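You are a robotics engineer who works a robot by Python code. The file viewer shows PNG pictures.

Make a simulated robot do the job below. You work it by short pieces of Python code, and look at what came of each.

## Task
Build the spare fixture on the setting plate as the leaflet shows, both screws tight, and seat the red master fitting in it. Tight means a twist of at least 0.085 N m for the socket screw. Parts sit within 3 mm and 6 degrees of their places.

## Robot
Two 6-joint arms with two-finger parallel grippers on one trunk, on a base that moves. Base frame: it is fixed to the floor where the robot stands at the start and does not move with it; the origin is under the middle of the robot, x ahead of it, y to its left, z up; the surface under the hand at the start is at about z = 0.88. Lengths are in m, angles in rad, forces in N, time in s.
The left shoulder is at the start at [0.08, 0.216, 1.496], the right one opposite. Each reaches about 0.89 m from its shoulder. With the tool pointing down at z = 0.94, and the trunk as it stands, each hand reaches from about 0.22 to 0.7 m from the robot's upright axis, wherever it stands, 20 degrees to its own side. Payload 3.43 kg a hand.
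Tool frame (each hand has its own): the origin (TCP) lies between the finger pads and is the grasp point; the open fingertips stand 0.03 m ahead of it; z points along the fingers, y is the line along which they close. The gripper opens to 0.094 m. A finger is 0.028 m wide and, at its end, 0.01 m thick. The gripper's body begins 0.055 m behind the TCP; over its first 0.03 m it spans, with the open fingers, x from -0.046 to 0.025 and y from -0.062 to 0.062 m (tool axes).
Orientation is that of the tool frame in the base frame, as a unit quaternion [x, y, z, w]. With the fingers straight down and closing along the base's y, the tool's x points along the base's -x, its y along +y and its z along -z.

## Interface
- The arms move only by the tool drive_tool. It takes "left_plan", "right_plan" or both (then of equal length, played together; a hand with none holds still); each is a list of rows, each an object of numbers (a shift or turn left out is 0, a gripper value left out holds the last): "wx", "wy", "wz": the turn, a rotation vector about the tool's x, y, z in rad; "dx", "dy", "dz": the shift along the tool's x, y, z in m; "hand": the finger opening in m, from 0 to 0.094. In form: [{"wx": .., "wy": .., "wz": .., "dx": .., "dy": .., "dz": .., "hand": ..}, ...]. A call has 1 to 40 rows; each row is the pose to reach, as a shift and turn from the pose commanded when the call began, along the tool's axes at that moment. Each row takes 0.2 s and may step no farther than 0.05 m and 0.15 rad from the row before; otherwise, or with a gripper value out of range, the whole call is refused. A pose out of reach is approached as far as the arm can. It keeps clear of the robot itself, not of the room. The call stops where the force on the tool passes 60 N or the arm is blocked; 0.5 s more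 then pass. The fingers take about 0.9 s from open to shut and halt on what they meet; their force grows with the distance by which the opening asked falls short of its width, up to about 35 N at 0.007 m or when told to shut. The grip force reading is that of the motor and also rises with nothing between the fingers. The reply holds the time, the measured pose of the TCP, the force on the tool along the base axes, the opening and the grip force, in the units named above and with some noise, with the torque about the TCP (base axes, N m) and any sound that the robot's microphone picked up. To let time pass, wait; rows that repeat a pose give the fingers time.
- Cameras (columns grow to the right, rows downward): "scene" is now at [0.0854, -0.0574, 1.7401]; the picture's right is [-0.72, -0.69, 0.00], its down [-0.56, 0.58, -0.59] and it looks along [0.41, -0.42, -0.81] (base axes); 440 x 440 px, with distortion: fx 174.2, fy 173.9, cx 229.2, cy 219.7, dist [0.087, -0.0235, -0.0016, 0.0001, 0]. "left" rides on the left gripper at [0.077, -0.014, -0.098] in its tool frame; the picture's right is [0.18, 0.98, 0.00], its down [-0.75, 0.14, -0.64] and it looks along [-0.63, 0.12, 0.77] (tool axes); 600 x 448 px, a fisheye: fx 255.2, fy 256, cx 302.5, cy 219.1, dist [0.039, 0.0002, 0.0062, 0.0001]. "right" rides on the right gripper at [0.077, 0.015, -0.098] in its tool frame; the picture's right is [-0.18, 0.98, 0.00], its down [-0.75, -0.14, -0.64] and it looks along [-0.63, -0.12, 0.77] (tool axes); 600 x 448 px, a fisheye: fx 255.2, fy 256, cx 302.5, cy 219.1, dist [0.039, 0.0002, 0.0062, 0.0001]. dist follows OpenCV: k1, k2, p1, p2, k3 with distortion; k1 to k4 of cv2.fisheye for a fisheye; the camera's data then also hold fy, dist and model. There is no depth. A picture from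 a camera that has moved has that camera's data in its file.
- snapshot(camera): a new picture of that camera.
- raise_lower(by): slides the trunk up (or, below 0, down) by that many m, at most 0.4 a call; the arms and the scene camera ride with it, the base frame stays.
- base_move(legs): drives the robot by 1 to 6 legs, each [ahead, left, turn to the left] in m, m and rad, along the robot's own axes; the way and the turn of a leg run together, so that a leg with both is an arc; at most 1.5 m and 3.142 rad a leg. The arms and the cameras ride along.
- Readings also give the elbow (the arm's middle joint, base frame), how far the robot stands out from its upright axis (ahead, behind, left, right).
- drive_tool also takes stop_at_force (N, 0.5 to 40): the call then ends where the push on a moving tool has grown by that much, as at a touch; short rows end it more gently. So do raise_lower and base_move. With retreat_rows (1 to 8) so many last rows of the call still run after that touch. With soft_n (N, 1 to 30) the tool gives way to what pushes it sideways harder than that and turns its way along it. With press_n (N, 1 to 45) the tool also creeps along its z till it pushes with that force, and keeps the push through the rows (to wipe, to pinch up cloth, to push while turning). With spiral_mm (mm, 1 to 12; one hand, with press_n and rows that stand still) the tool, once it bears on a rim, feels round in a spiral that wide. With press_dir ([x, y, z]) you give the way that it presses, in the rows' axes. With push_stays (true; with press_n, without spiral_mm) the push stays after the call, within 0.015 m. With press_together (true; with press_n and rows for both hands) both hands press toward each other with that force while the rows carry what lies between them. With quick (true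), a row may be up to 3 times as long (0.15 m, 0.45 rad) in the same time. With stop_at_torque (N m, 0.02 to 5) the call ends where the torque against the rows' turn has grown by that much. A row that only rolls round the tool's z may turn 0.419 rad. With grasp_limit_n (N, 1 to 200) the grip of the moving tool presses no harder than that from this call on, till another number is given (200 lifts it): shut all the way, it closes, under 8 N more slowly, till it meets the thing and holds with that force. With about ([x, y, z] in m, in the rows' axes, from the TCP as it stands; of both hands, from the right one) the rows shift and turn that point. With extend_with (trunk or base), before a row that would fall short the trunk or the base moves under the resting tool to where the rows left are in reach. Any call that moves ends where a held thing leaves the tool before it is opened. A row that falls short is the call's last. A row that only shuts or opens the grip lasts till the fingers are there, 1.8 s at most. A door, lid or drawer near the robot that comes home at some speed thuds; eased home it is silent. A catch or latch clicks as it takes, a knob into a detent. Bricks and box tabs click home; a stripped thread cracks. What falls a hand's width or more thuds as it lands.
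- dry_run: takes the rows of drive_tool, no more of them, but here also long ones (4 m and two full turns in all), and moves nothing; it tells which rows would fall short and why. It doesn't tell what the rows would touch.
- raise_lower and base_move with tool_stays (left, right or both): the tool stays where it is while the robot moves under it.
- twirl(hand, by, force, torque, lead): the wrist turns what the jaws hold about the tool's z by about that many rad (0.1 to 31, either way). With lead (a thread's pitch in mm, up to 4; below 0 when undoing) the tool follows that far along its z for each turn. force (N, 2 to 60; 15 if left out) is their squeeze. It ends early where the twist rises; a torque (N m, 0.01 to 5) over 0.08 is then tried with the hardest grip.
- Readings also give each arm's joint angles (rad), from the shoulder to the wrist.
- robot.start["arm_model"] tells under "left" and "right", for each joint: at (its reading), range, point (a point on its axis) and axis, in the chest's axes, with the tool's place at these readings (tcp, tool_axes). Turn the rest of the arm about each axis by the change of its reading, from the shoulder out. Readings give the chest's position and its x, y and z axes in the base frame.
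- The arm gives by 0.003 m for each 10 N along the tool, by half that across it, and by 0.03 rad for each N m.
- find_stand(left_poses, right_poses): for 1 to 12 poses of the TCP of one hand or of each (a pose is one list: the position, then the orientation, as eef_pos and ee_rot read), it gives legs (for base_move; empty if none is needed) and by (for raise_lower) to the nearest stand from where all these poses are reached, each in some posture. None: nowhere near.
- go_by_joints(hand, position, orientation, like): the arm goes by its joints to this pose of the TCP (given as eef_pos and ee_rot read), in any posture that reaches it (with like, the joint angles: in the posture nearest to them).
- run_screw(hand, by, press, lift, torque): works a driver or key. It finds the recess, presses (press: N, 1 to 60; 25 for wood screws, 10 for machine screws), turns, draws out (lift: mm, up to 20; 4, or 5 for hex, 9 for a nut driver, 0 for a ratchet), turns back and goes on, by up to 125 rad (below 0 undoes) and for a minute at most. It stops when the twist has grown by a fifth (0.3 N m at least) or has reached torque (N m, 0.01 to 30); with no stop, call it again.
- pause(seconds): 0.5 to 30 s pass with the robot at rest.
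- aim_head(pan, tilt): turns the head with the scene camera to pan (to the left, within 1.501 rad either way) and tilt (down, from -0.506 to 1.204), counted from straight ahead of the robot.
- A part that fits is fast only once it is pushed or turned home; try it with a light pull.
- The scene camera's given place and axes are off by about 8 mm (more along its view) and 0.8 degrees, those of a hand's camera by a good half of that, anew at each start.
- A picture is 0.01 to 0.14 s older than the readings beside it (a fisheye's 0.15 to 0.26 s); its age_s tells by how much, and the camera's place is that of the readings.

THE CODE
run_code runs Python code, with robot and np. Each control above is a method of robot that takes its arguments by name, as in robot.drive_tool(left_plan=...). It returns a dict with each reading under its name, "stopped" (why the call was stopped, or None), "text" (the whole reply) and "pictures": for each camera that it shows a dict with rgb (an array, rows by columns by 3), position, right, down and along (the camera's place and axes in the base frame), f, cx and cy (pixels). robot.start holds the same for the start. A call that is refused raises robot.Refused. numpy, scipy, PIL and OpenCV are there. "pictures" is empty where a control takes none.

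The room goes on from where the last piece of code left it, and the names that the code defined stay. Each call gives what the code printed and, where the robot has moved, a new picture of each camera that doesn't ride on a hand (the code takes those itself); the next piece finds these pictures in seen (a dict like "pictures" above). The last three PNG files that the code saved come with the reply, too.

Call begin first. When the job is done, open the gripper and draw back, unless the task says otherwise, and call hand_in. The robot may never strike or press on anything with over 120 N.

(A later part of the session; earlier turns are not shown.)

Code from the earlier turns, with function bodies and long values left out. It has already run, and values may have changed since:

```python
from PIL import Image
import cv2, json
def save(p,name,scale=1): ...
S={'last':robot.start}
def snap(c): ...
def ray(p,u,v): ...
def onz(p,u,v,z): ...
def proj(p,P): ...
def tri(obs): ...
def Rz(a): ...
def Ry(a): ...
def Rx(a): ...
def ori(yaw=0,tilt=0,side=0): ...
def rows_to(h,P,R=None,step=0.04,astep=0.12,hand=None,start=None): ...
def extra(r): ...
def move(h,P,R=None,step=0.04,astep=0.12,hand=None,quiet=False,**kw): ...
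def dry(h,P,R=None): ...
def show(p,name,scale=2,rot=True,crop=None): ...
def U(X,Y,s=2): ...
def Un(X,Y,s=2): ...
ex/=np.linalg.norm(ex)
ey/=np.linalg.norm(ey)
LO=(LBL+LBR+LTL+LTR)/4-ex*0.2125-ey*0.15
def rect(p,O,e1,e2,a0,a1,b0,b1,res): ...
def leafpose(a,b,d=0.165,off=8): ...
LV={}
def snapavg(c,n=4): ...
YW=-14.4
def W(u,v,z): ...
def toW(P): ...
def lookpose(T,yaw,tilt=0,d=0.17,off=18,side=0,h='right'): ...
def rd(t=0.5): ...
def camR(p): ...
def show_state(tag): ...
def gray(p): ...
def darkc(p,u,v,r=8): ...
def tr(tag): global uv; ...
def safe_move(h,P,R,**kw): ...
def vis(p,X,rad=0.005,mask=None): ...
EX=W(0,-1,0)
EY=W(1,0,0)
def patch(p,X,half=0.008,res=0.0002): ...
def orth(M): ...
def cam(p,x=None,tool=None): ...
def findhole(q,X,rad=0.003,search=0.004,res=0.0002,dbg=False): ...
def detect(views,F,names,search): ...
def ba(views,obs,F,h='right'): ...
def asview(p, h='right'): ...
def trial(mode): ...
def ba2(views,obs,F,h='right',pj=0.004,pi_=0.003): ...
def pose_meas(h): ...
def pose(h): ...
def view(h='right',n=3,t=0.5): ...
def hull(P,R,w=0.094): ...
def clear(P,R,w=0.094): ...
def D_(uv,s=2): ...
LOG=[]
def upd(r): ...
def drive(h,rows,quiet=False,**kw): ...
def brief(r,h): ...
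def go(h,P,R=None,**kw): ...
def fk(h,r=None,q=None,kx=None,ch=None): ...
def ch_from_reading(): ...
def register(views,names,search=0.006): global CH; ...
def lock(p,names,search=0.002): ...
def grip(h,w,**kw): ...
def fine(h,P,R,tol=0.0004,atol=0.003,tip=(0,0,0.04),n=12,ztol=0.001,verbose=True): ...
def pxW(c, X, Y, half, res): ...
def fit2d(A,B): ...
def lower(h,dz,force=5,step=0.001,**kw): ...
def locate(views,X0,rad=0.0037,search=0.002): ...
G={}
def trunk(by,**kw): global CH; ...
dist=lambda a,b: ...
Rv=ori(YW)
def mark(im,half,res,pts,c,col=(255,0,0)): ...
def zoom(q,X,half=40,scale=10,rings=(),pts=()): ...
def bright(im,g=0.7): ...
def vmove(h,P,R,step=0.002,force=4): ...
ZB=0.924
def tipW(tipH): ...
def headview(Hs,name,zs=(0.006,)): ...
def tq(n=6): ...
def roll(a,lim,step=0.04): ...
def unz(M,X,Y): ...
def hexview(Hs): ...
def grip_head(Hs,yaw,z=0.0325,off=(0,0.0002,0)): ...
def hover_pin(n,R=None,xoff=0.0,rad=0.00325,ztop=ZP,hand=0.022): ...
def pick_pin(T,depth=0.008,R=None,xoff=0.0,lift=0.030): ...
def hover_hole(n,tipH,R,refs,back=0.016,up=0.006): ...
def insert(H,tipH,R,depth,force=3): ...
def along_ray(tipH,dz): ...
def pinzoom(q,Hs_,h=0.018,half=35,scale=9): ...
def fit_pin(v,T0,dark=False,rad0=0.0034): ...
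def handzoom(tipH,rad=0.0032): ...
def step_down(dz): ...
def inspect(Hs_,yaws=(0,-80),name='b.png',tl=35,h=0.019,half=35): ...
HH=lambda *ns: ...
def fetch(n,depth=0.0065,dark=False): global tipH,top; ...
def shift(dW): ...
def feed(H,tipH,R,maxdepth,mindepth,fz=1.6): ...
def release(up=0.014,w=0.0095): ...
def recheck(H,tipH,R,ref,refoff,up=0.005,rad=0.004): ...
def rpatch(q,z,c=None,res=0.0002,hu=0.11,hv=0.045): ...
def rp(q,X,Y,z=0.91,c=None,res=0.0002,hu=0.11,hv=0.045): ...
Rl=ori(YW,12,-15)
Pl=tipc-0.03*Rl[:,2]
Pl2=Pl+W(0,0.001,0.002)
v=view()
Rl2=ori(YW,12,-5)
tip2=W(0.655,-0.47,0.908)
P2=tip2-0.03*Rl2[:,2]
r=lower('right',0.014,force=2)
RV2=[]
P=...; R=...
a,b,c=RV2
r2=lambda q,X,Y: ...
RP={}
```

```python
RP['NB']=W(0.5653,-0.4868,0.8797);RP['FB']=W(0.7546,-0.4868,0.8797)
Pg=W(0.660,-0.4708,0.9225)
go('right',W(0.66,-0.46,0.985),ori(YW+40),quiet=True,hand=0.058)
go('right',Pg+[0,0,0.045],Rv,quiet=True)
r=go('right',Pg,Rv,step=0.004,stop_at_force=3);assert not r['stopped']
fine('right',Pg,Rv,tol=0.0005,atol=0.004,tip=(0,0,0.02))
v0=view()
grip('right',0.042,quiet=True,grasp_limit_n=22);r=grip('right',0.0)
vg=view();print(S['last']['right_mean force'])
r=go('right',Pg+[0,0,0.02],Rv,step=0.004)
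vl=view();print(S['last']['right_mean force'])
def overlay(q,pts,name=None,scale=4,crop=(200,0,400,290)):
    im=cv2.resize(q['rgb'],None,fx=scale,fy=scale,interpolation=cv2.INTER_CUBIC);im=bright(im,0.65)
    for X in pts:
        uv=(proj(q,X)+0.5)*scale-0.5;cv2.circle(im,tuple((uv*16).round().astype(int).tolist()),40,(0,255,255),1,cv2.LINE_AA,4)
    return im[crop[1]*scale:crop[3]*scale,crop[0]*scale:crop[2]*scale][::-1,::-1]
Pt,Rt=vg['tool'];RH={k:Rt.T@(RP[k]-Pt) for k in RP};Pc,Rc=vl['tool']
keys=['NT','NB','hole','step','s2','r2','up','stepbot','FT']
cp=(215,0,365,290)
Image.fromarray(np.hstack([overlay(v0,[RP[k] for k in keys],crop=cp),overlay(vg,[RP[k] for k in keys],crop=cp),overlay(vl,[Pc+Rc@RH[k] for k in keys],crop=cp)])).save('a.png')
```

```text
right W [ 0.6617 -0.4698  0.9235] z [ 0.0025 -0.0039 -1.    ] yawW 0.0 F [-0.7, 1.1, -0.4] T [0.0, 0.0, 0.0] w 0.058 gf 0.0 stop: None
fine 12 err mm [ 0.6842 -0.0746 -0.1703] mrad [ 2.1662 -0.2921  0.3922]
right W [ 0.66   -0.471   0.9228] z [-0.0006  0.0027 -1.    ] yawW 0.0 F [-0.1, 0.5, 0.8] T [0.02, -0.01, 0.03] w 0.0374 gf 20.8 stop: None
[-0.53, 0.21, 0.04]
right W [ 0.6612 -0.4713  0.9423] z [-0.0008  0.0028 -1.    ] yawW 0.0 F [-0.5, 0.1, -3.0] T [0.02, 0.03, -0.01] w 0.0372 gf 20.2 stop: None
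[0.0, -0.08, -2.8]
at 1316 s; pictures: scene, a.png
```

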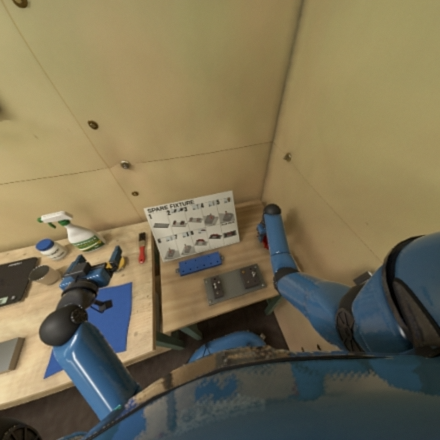

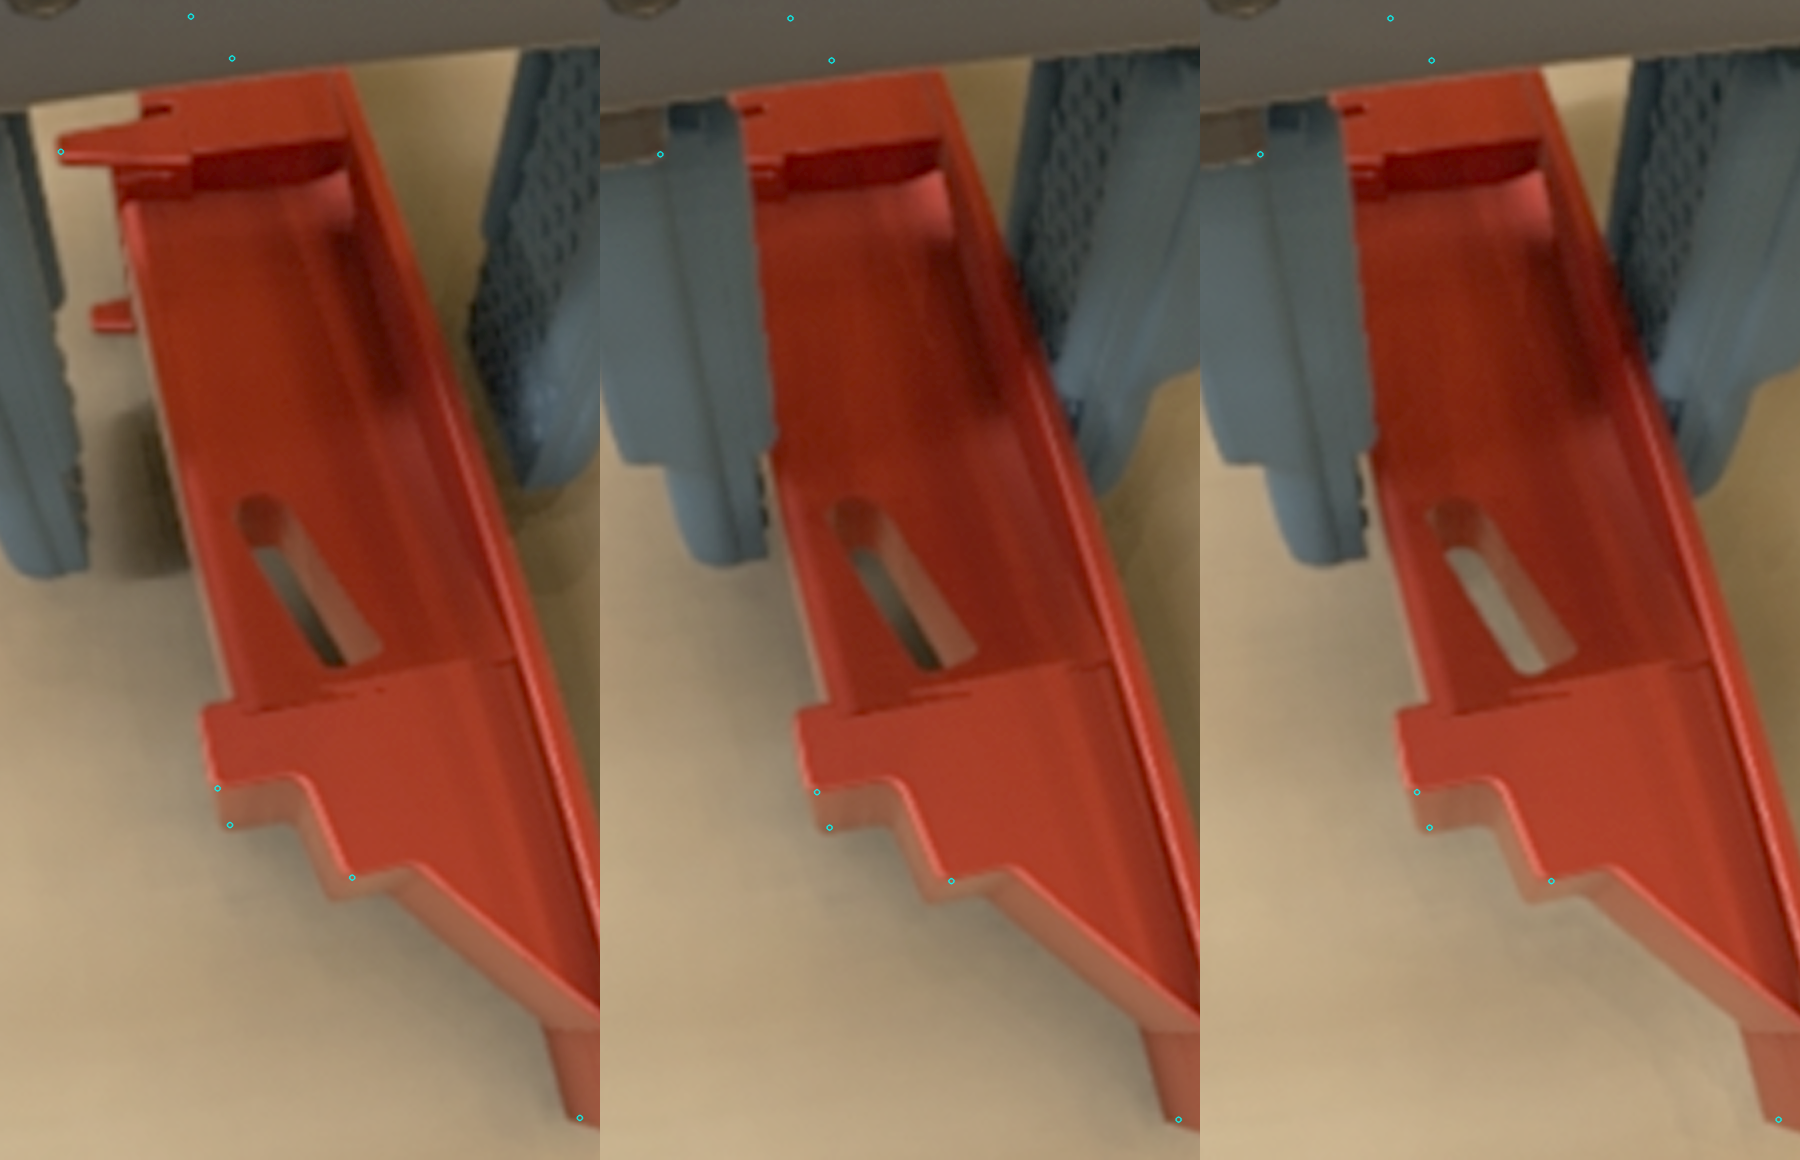

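```python
RH={k:RH[k]+np.array([0,0.0006,0]) for k in RH}
tN=W(0.49195,-0.1487,0.9245);tF=W(0.4905,-0.3380,0.9245)
th,t,e=fit2d([Rt@RH['NB'],Rt@RH['FB']],[tN,tF]);print(th,e*1000)
Rp=Rz(th)@Rt;Pp=np.r_[t,0.9245-(Rt@RH['NB'])[2]];print(toW(Pp),toW(Pp+Rp@RH['NB']),toW(Pp+Rp@RH['FB']))
go('right',np.r_[Pg[:2],1.0],Rt,step=0.015,quiet=True)
go('right',W(0.59,-0.40,1.0),Rz(-30)@Rt,step=0.02,astep=0.08,quiet=True)
go('right',np.r_[Pp[:2],1.0],Rp,step=0.02,astep=0.08)
fine('right',Pp+[0,0,0.028],Rp,tol=0.0005,atol=0.003,tip=(0,0,0.043),n=20)
v=view();Pc,Rc=v['tool'];show(v,'a.png')
def nearzoom(v):
    Pc,Rc=v['tool'];NB=Pc+Rc@RH['NB']
    im,M=zoom(v,NB,half=32,scale=13,rings=[(np.r_[G[n][:2],0.943],0.002,(0,255,0)) for n in('n2','n3','n4')],pts=[(NB,(0,255,255)),(Pc+Rc@RH['NT'],(255,255,0))]);return bright(im),M
im,M=nearzoom(v);Image.fromarray(im).save('b.png')
for n in ['n1','n5']:
    X0=np.r_[G[n][:2],ZB]
    X,s,rad,e=findhole(v,X0,rad=0.004,search=0.002);print(n,toW(X-X0)*1000,s,rad,D_(proj(v,X0)))
```

```text
-90.43886558655723 [[-0.0007 -0.0027]
 [ 0.0007  0.0027]]
[ 0.5065 -0.2436  0.9676] [ 0.4919 -0.1487  0.9245] [ 0.4905 -0.338   0.9245]
right W [ 0.5062 -0.2439  1.0009] z [ 0.0002 -0.0022 -1.    ] yawW -90.1 F [-0.2, -0.3, -3.4] T [0.03, -0.04, -0.05] w 0.0372 gf 20.4 stop: None
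fine 20 err mm [ 0.5777 -0.3126 -0.1647] mrad [-6.7439 -6.244   3.4202]
n1 [-0.386  -0.0249  0.    ] 0.5682657 0.004432355318662077 [607.9 868.6]
n5 [ 0.7518 -0.7526  0.    ] 0.2926385 0.003789006009996382 [764.2 799.1]
at 1332 s; pictures: scene, a.png, b.png
```

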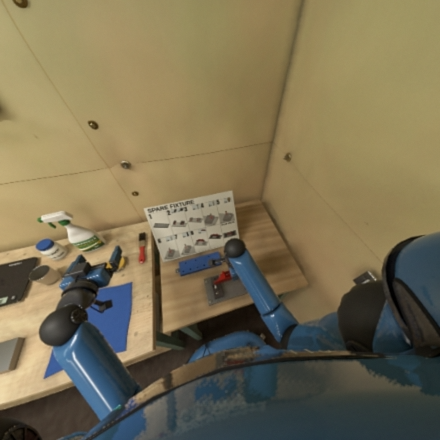

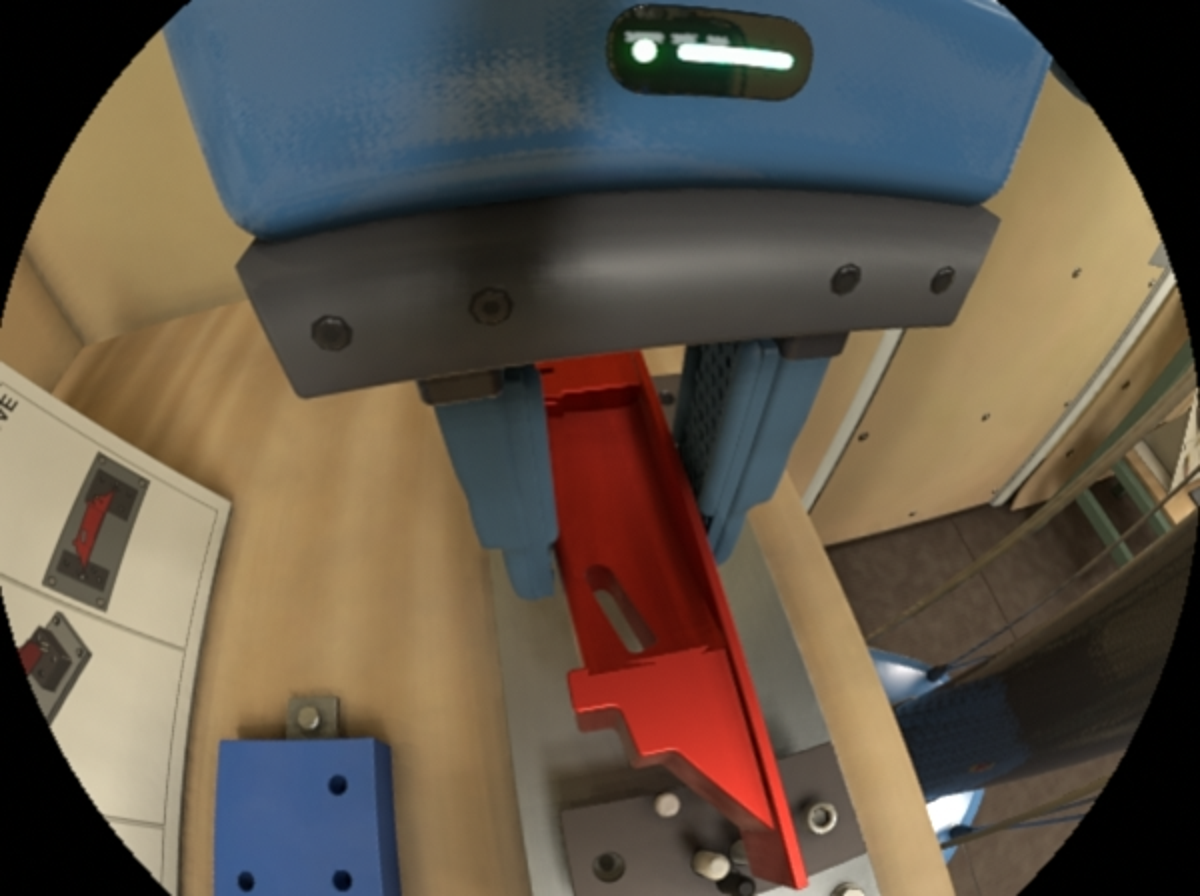

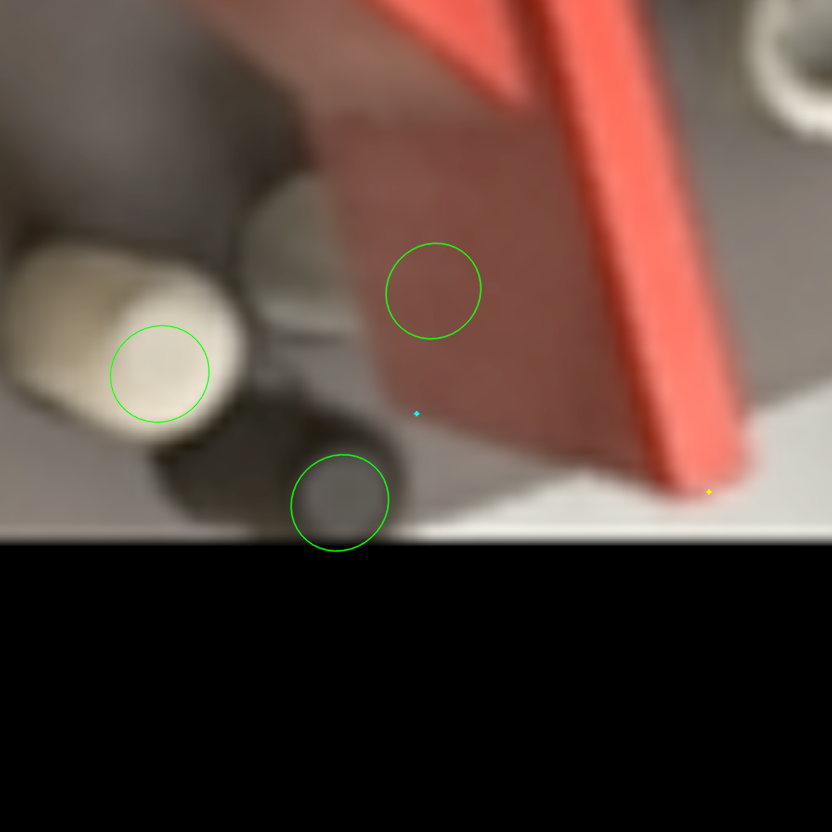

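```python
def ends():
    P,R=pose('right');return (toW(P+R@RH['NB'])-toW(tN))*1000,(toW(P+R@RH['FB'])-toW(tF))*1000
def fine_part(h,n=25,tol=0.55):
    for i in range(n):
        a_,b_=ends();ea=a_-[0,0,h];eb=b_-[0,0,h]
        if max(abs(ea[0]),abs(eb[0]),abs(ea[1]))<tol and abs(ea[2]-eb[2])<1.0 and abs(ea[2]+eb[2])<3: break
        fine('right',Pp+[0,0,h/1000],Rp,tol=0.0,atol=0.002,tip=(0,0,0.043),n=1,verbose=False)
    print('aligned',i,ends())
fine_part(23)
T0,F0_=tq(4);print(toW(T0),toW(F0_))
lat=np.zeros(3)
for i in range(30):
    f=shift(lat+[0,0,-0.001])-F0_;Tq=np.array(S['last']['right_wrist_torque'])-T0;a_,b_=ends()
    print(a_.round(1),b_.round(1),'F',toW(f).round(1),'T',toW(Tq).round(2))
    fl=np.hypot(f[0],f[1]);lat=np.r_[f[:2]/fl*min(0.0004,0.00015*fl),0] if fl>1.3 else np.zeros(3)
    if f[2]>3.0: break
v=view();show(v,'a.png');im,M=nearzoom(v);Image.fromarray(im).save('b.png')
```

```text
aligned 6 (array([ 0.3635,  0.2639, 23.8701]), array([ 0.0035,  0.2726, 23.7977]))
[0.0102 0.0104 0.005 ] [-0.1616  0.0463 -3.1725]
[ 1.  -0.2 22.6] [ 0.2 -0.2 22.5] F [0.3 0.2 0.1] T [ 0.04 -0.03  0.02]
[ 2.2  0.8 21.7] [ 1.4  0.8 21.5] F [ 0.6 -0.2 -0.1] T [-0.   -0.04 -0.04]
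[ 1.   0.8 21.1] [ 0.3  0.8 21. ] F [-0.2 -0.2  0.2] T [0.03 0.01 0.05]
[ 0.9  0.7 19.8] [ 0.4  0.8 19.8] F [ 0.1 -0.3 -0.2] T [-0.01 -0.    0.02]
[ 0.3  1.2 18.5] [-0.1  1.3 18.4] F [ 0.4 -0.1 -0.3] T [-0.   -0.01 -0.  ]
[-0.3  0.  16.6] [-1.1  0.1 16.6] F [ 0.2 -0.3  0. ] T [-0.02  0.01 -0.02]
[-0.3  0.1 15.7] [-0.7  0.1 15.7] F [0.1 0.1 0.2] T [-0.   -0.01 -0.  ]
[-0.3  0.1 15.7] [-0.7  0.1 15.7] F [ 0.2 -0.4 -0.1] T [ 0.   -0.03  0.  ]
[ 0.   0.2 13.5] [-0.3  0.2 13.5] F [ 0.  -0.6 -0.3] T [ 0.   -0.02  0.02]
[ 0.   0.5 12.2] [-0.5  0.5 12.1] F [-0.1 -0.2  0.2] T [ 0.02 -0.04 -0.02]
[ 0.4  0.3 11.3] [ 0.   0.3 11.3] F [ 0.1 -0.1 -0. ] T [ 0.02 -0.04 -0.02]
[ 0.2  0.5 11.3] [-0.4  0.5 11.2] F [ 0.  -0.1  0.1] T [-0.02 -0.02 -0.  ]
[ 0.6  0.3 10. ] [-0.2  0.3  9.9] F [ 0.1 -0.2  0.1] T [ 0.03 -0.04 -0.04]
[0.3 0.2 8.4] [-0.4  0.2  8.4] F [ 0.2 -0.2 -0. ] T [ 0.02 -0.03 -0.02]
[-0.4  0.1  7.1] [-0.7  0.1  7.2] F [-0.  -0.3  0. ] T [-0.01 -0.02  0.02]
[-0.3  0.   6.5] [-1.1  0.1  6.6] F [ 0.2  0.3 -0.1] T [-0.03 -0.06  0.02]
[0.3 0.3 5.6] [-0.   0.3  5.5] F [ 0.2  0.2 -0. ] T [ 0.04 -0.03  0.  ]
[0.3 0.3 5.6] [-0.   0.3  5.5] F [ 0.2 -0.4  0.3] T [ 0.02 -0.03 -0.02]
[0.3 0.2 4.3] [-0.1  0.3  4.3] F [0.1 0.1 0.6] T [-0.01 -0.02  0.02]
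[0.5 0.3 3. ] [-0.2  0.3  3. ] F [ 0.  -0.1 -0.2] T [0.03 0.01 0.  ]
[0.3 0.3 1.4] [-0.1  0.3  1.4] F [ 0.1 -0.   0.3] T [ 0.    0.02 -0.02]
[0.3 0.3 1.4] [-0.1  0.3  1.4] F [ 0.3 -0.3  0.2] T [ 0.01  0.02 -0.02]
[0.2 0.2 0.2] [-0.1  0.2  0.2] F [ 0.   0.1 -0.1] T [-0.01  0.02 -0.  ]
[ 0.2  0.4 -0.4] [-0.5  0.5 -0.6] F [ 0.5 -0.2  1.9] T [-0.03 -0.07 -0.02]
[ 0.7  0.7 -0.3] [ 0.   0.7 -0.5] F [-0.1 -0.1  4.1] T [ 0.05  0.04 -0.06]
at 1361 s; pictures: scene, a.png, b.png
```

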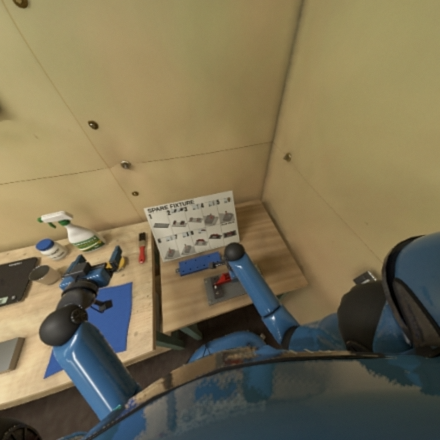

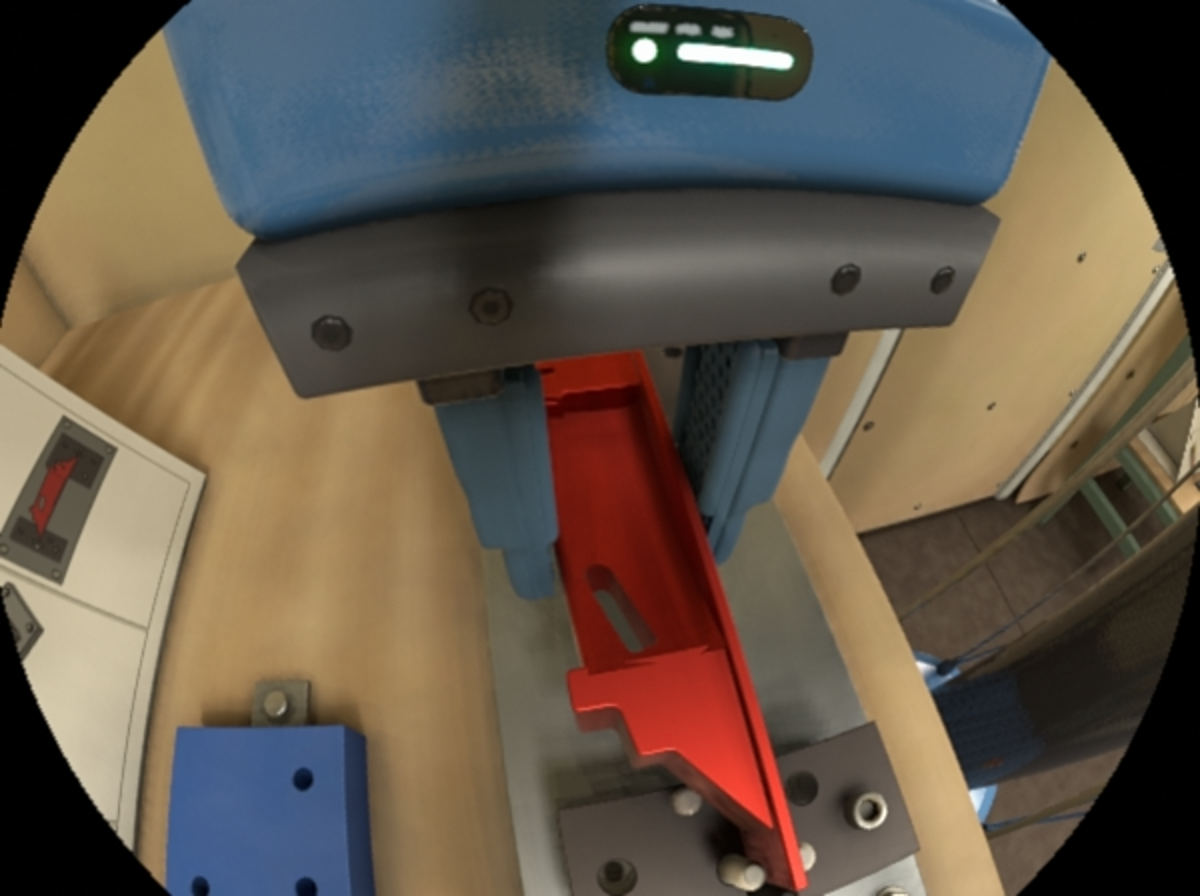

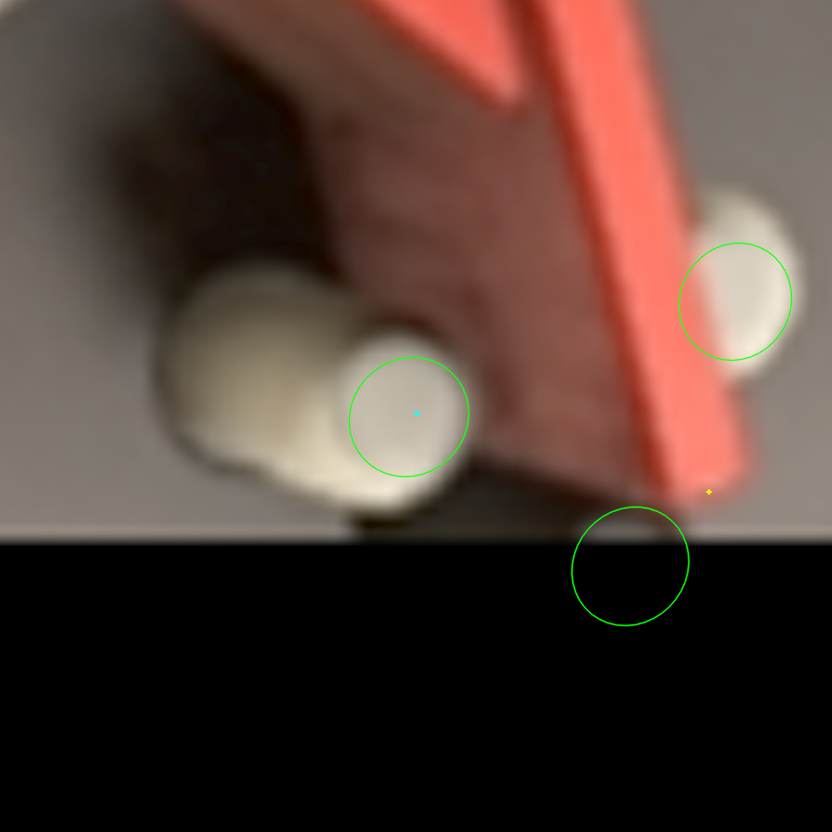

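```python
drive('right',[dict(hand=w) for w in (0.041,0.041,0.041,0.046,0.052,0.058,0.058)],grasp_limit_n=200)
P,R=pose('right');go('right',P+[0,0,0.05],R,step=0.008,quiet=True)
FV=[]
for T,yaw,tl,d_,off in [((0.495,-0.243,0.94),0,8,0.20,10),((0.492,-0.335,0.94),0,8,0.175,8),((0.492,-0.152,0.94),0,8,0.175,8),((0.49,-0.243,0.945),0,40,0.185,22)]:
    P,R=lookpose(W(*T),YW+yaw,tl,d=d_,off=off);print(toW(P),clear(P,R),dry('right',P,R)[:60])
```

```text
right W [ 0.5074 -0.2438  0.9656] z [ 0.0002  0.0018 -1.    ] yawW -90.6 F [0.5, 0.3, 0.1] T [0.0, 0.0, 0.03] w 0.058 gf 0.0 stop: None
[ 0.5168 -0.2629  1.0473] {'wall': 0.2561, 'maxv': -0.1989, 'lowz': 1.0156} every row is in reach
[ 0.5274 -0.3549  1.0253] {'wall': 0.1641, 'maxv': -0.2909, 'lowz': 0.9936} every row is in reach
[ 0.5274 -0.1719  1.0253] {'wall': 0.3471, 'maxv': -0.1079, 'lowz': 0.9936} every row is in reach
[ 0.4415 -0.2629  1.0058] {'wall': 0.2561, 'maxv': -0.1989, 'lowz': 0.9738} every row is in reach
at 1365 s; pictures: scene
```

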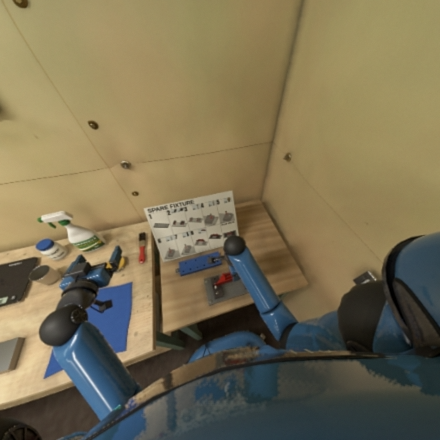

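```python
for T,yaw,tl,d_,off in [((0.495,-0.243,0.94),0,8,0.20,10),((0.492,-0.335,0.94),0,8,0.175,8),((0.492,-0.152,0.94),0,8,0.175,8),((0.49,-0.243,0.945),0,40,0.205,18)]:
    P,R=lookpose(W(*T),YW+yaw,tl,d=d_,off=off);go('right',P,R,quiet=True,hand=0.094,step=0.03);FV.append(view())
top_=rect(FV[0],W(0.492,-0.25,0.935),EX,EY,-0.15,0.15,-0.065,0.065,0.00025)
leaf=rect(LV[10],LO,ex,ey,0.325,0.41,0.033,0.074,0.085/1200)
Image.fromarray(np.vstack([bright(top_,0.8),leaf[:,:1200]])).save('a.png')
ims=[bright(zoom(q,W(*T),half=45,scale=7)[0],0.75) for q,T in[(FV[2],(0.492,-0.158,0.94)),(FV[1],(0.495,-0.325,0.94))]]
Image.fromarray(np.hstack(ims)).save('b.png')
show(FV[3],'c.png',scale=3,crop=(100,0,500,230))
```

```text
at 1375 s; pictures: scene, a.png, b.png, c.png
```

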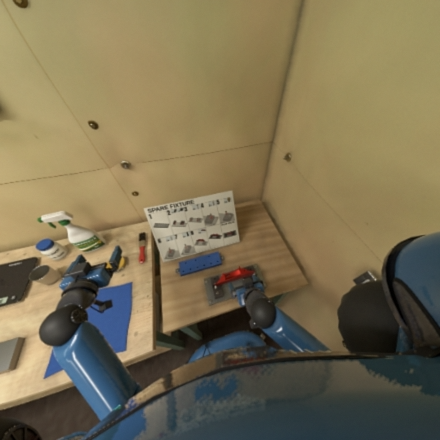

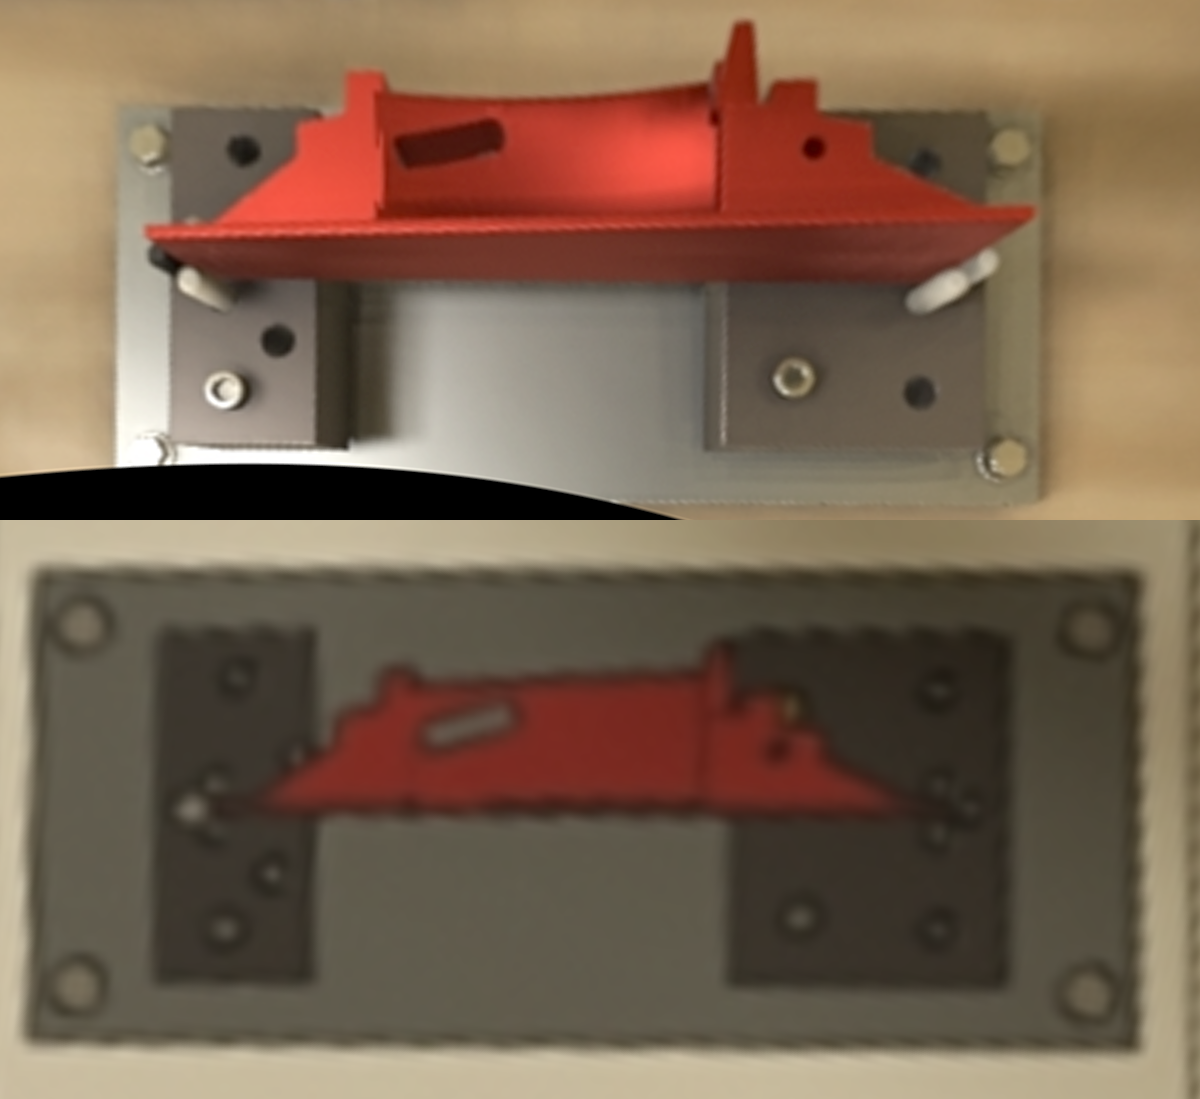

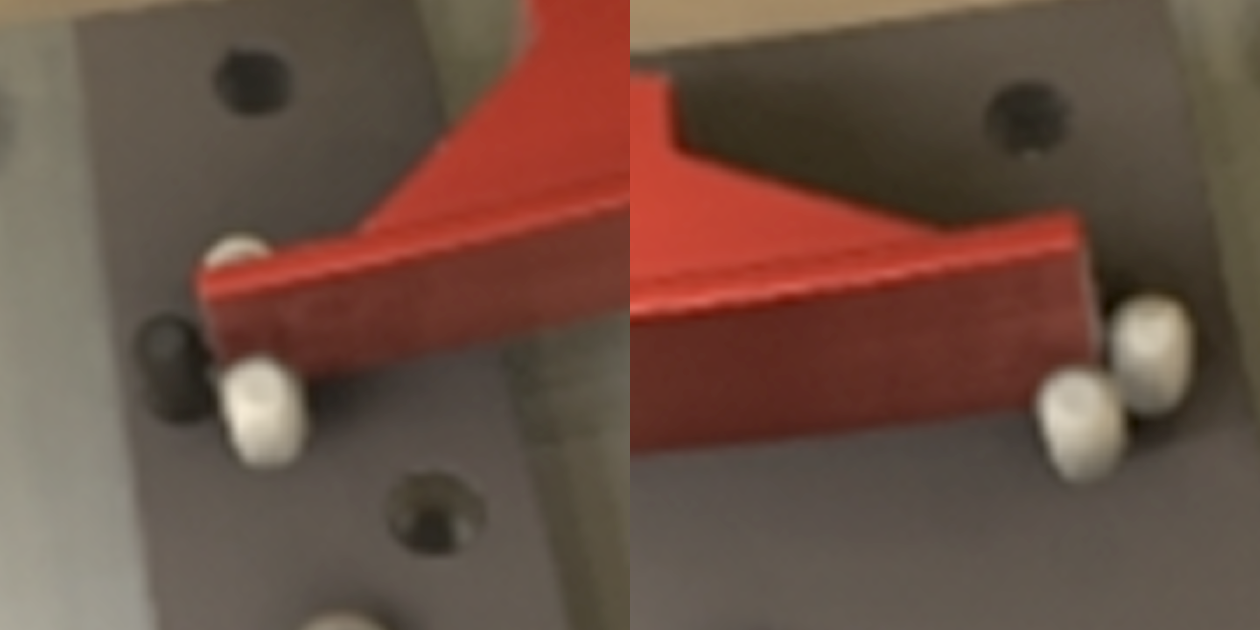

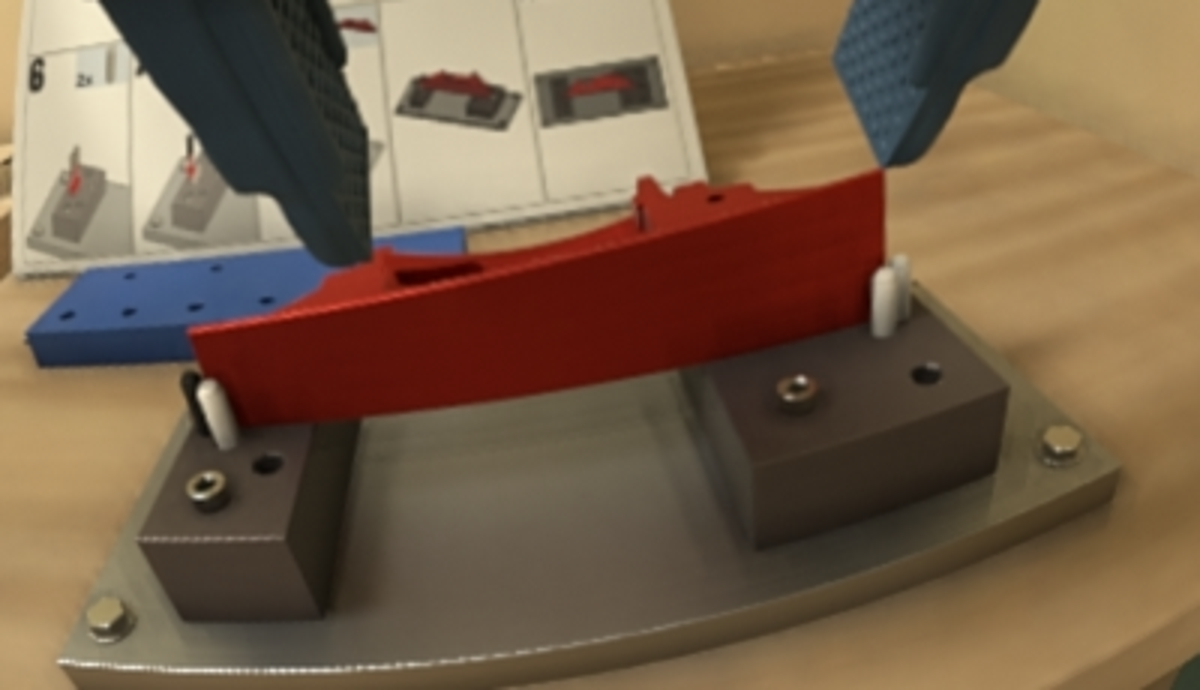

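```python
go('right',W(0.48,-0.27,1.035),ori(YW+20,20),quiet=True,step=0.03)
P,R=W(0.505,-0.325,1.02),ori(YW+88,8);print(clear(P,R));go('right',P,R,quiet=True,step=0.03);FV.append(view())
exp={k:Pp+Rp@RH[k] for k in ['NT','FT','hole','up','step']}
ims=[]
for q in [FV[0],FV[3],FV[4]]:
    row=[]
    for k in exp:
        row.append(bright(zoom(q,exp[k],half=15,scale=8,pts=[(exp[k],(0,255,255))])[0]))
    ims.append(np.hstack(row))
Image.fromarray(np.vstack(ims)).save('a.png')
show(FV[4],'b.png',scale=4,crop=(170,0,450,240))
```

```text
{'wall': 0.1515, 'maxv': -0.2842, 'lowz': 0.9883}
at 1380 s; pictures: scene, a.png, b.png
```

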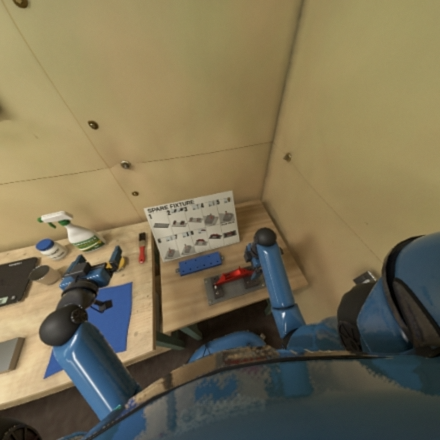

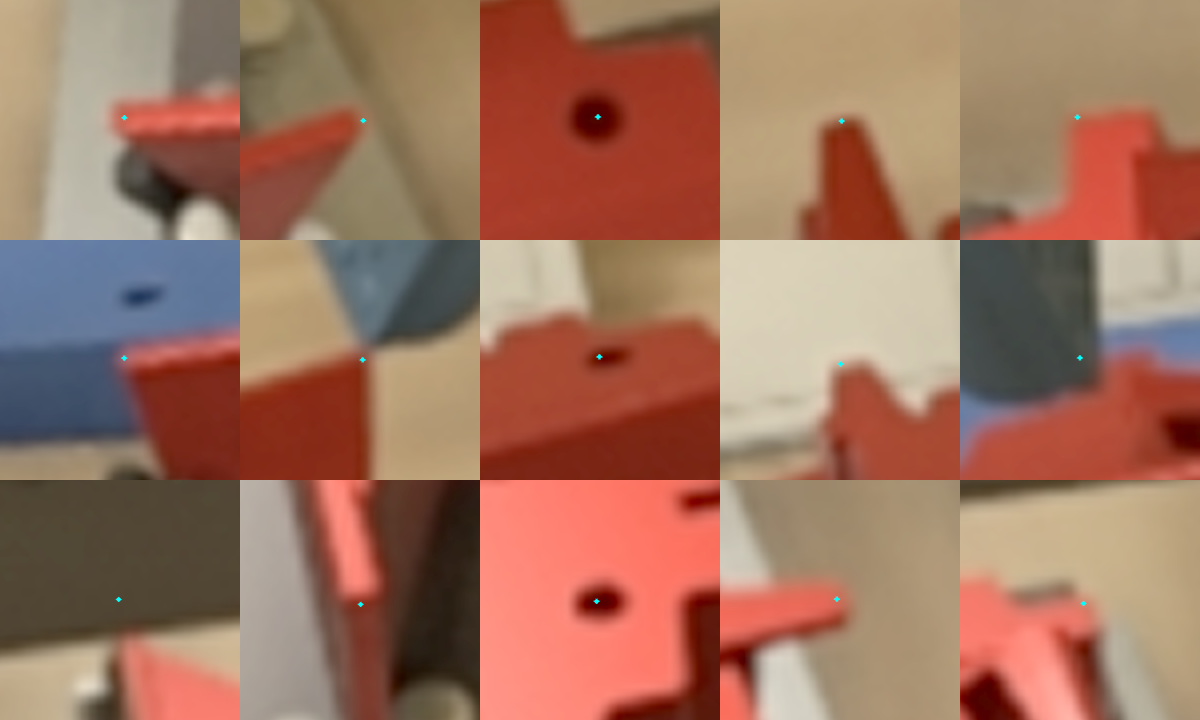

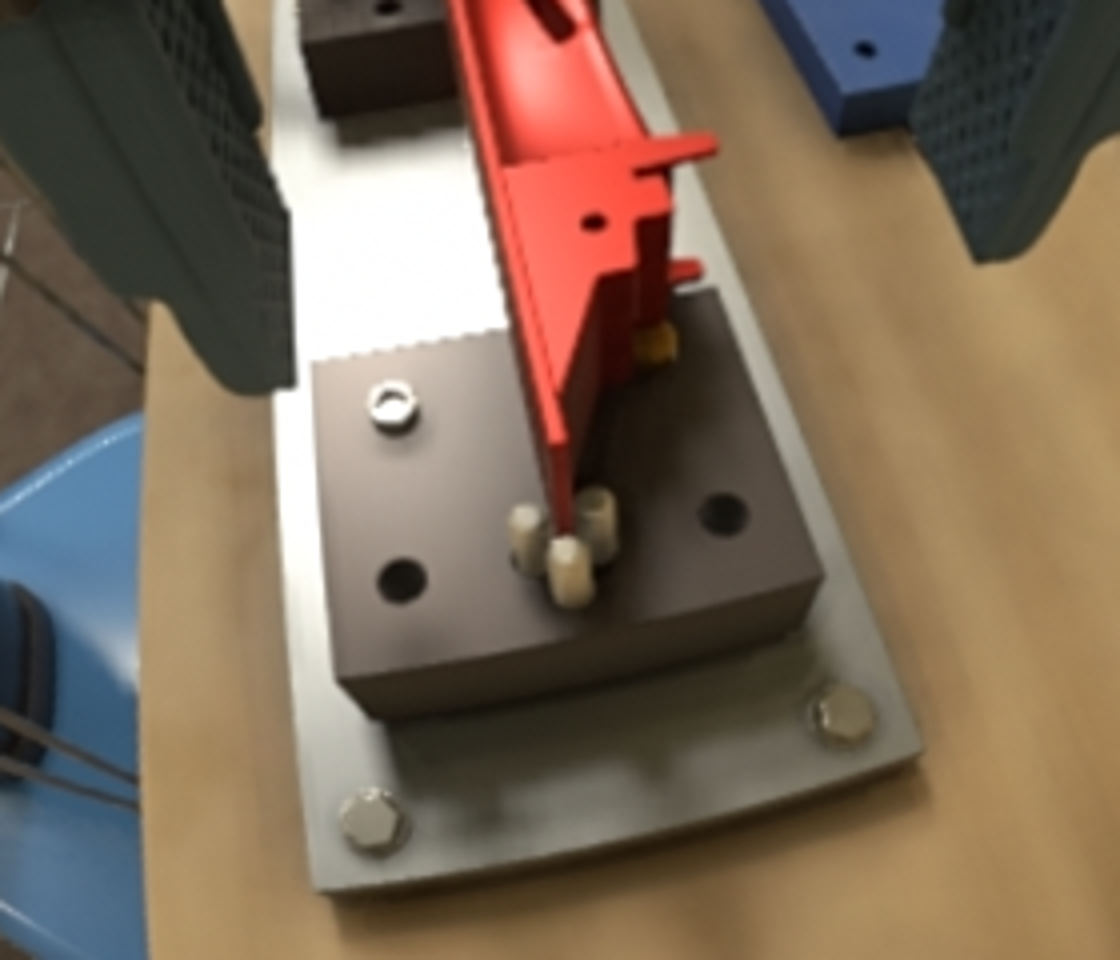

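```python
go('right',W(0.49,-0.31,1.04),ori(YW+30,20),quiet=True,step=0.03)
go('right',W(0.47,-0.31,1.10),ori(YW,40),quiet=True,step=0.03)
go('right',W(0.44,-0.30,1.16),ori(YW,55),step=0.03)
r=rd(3)
v=view();show(v,'a.png')
save(snap('scene'),'b.png',2)
print(sorted(set(l for t in LOG for l in t.split('\n') if any(k in l.lower() for k in('sound','thud','crack','click','heard','microphone')))))
```

```text
Traceback (most recent call last):
  File "code102", line 4, in <module>
    go('right',W(0.44,-0.30,1.16),ori(YW,55),step=0.03)
    ~~^^^^^^^^^^^^^^^^^^^^^^^^^^^^^^^^^^^^^^^^^^^^^^^^^
  File "code29", line 5, in go
    if 'every row' not in t: raise RuntimeError('unreachable '+str(toW(P))+t[:400])
                             ^^^^^^^^^^^^^^^^^^^^^^^^^^^^^^^^^^^^^^^^^^^^^^^^^^^^^^
RuntimeError: unreachable [ 0.44 -0.3   1.16]right hand would fall short: row 1 (row 1: joint 3 at its end (1 is at the shoulder); short by 0.058 m and 0.209 rad; no clear posture reaches the last pose from here; it does with the base -0.1 m ahead and 0.0 to the left; it does with the tool turned by [-0.07, -0.262, 0.0] rad about the base axes; with extend_with the robot looks for a place from which the rows are in reach)
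at 1384 s; pictures: scene
```

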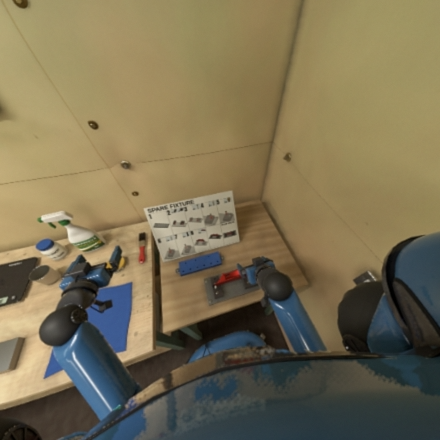

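```python
v=view();show(v,'a.png')
go('right',W(0.56,-0.41,1.19),ori(YW,55),step=0.03)
r=rd(3)
save(snap('scene'),'b.png',2)
print(sorted(set(l for t in LOG for l in t.split('\n') if any(k in l.lower() for k in('sound','thud','crack','click','heard','microphone')))))
```

```text
right W [ 0.5604 -0.41    1.1894] z [ 0.7911 -0.2026 -0.5771] yawW -0.1 F [0.8, 0.1, -0.4] T [0.04, 0.0, -0.02] w 0.0938 gf 0.1 stop: None
[]
at 1389 s; pictures: scene, a.png, b.png
```

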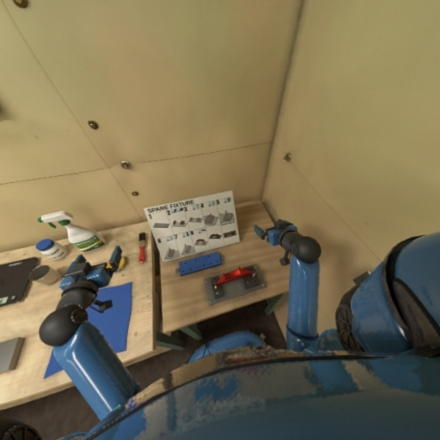

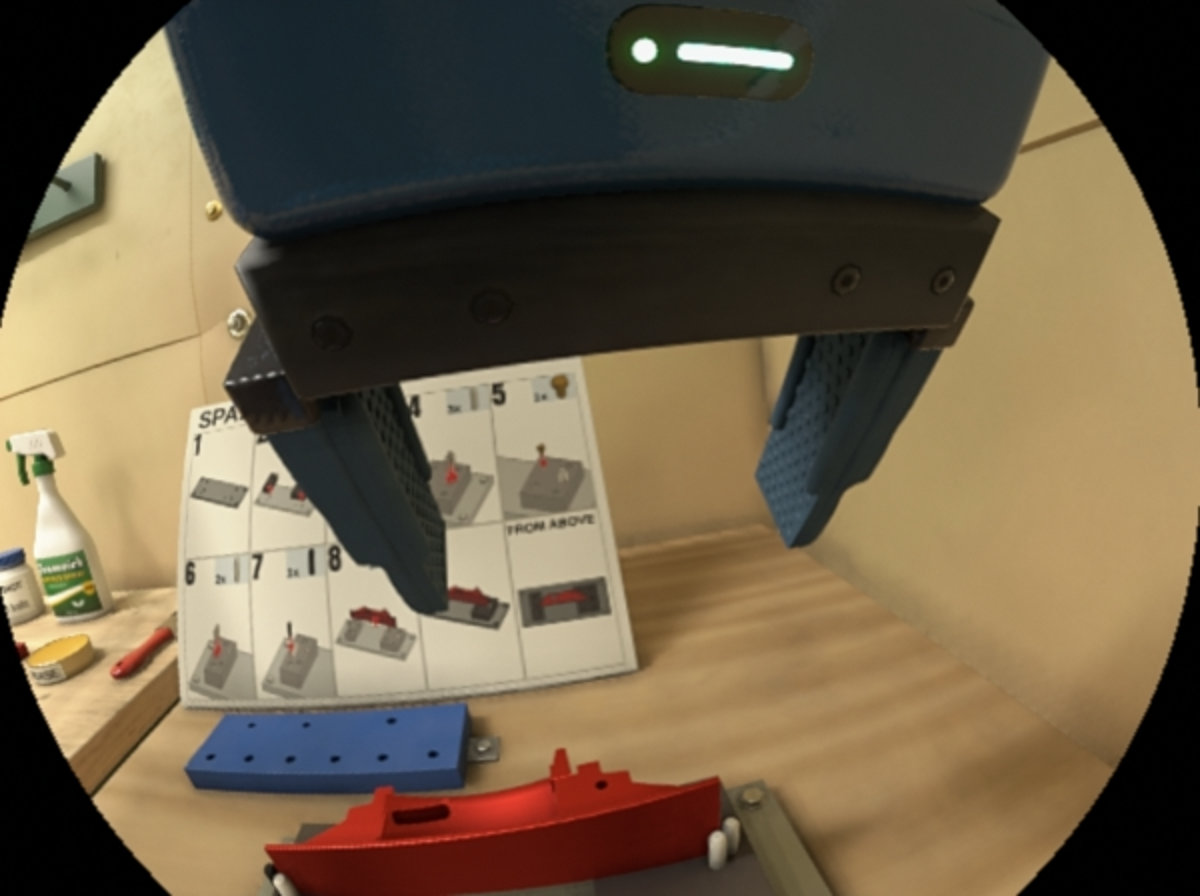

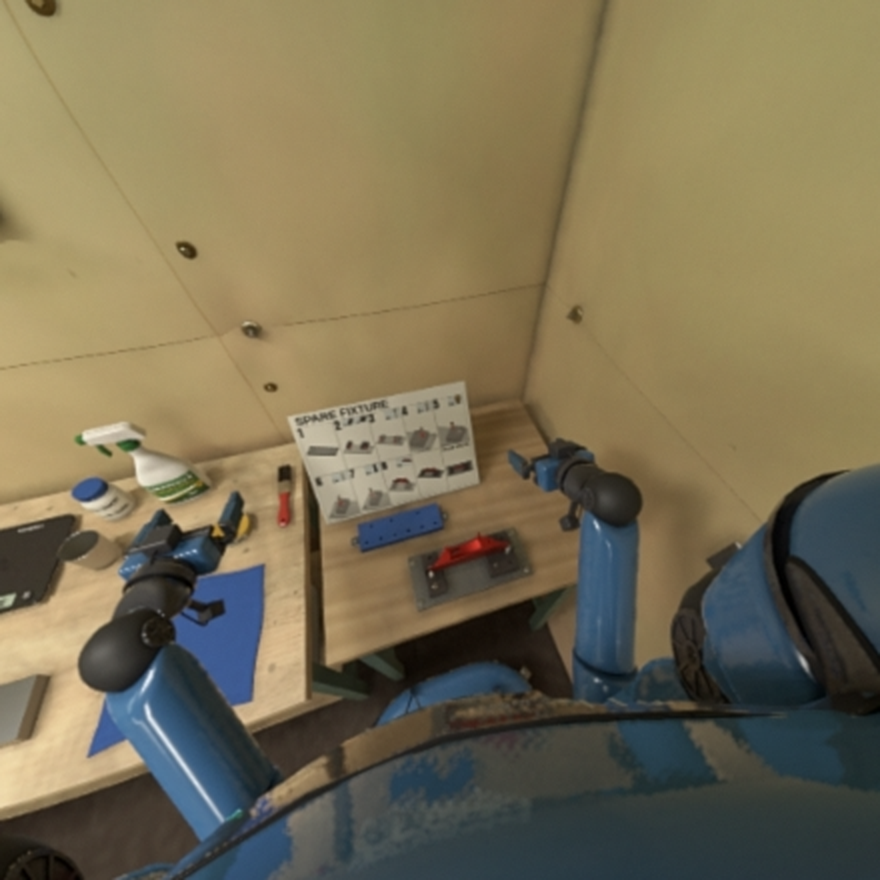

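Request:
hand_in()

```text
Handed in.
```

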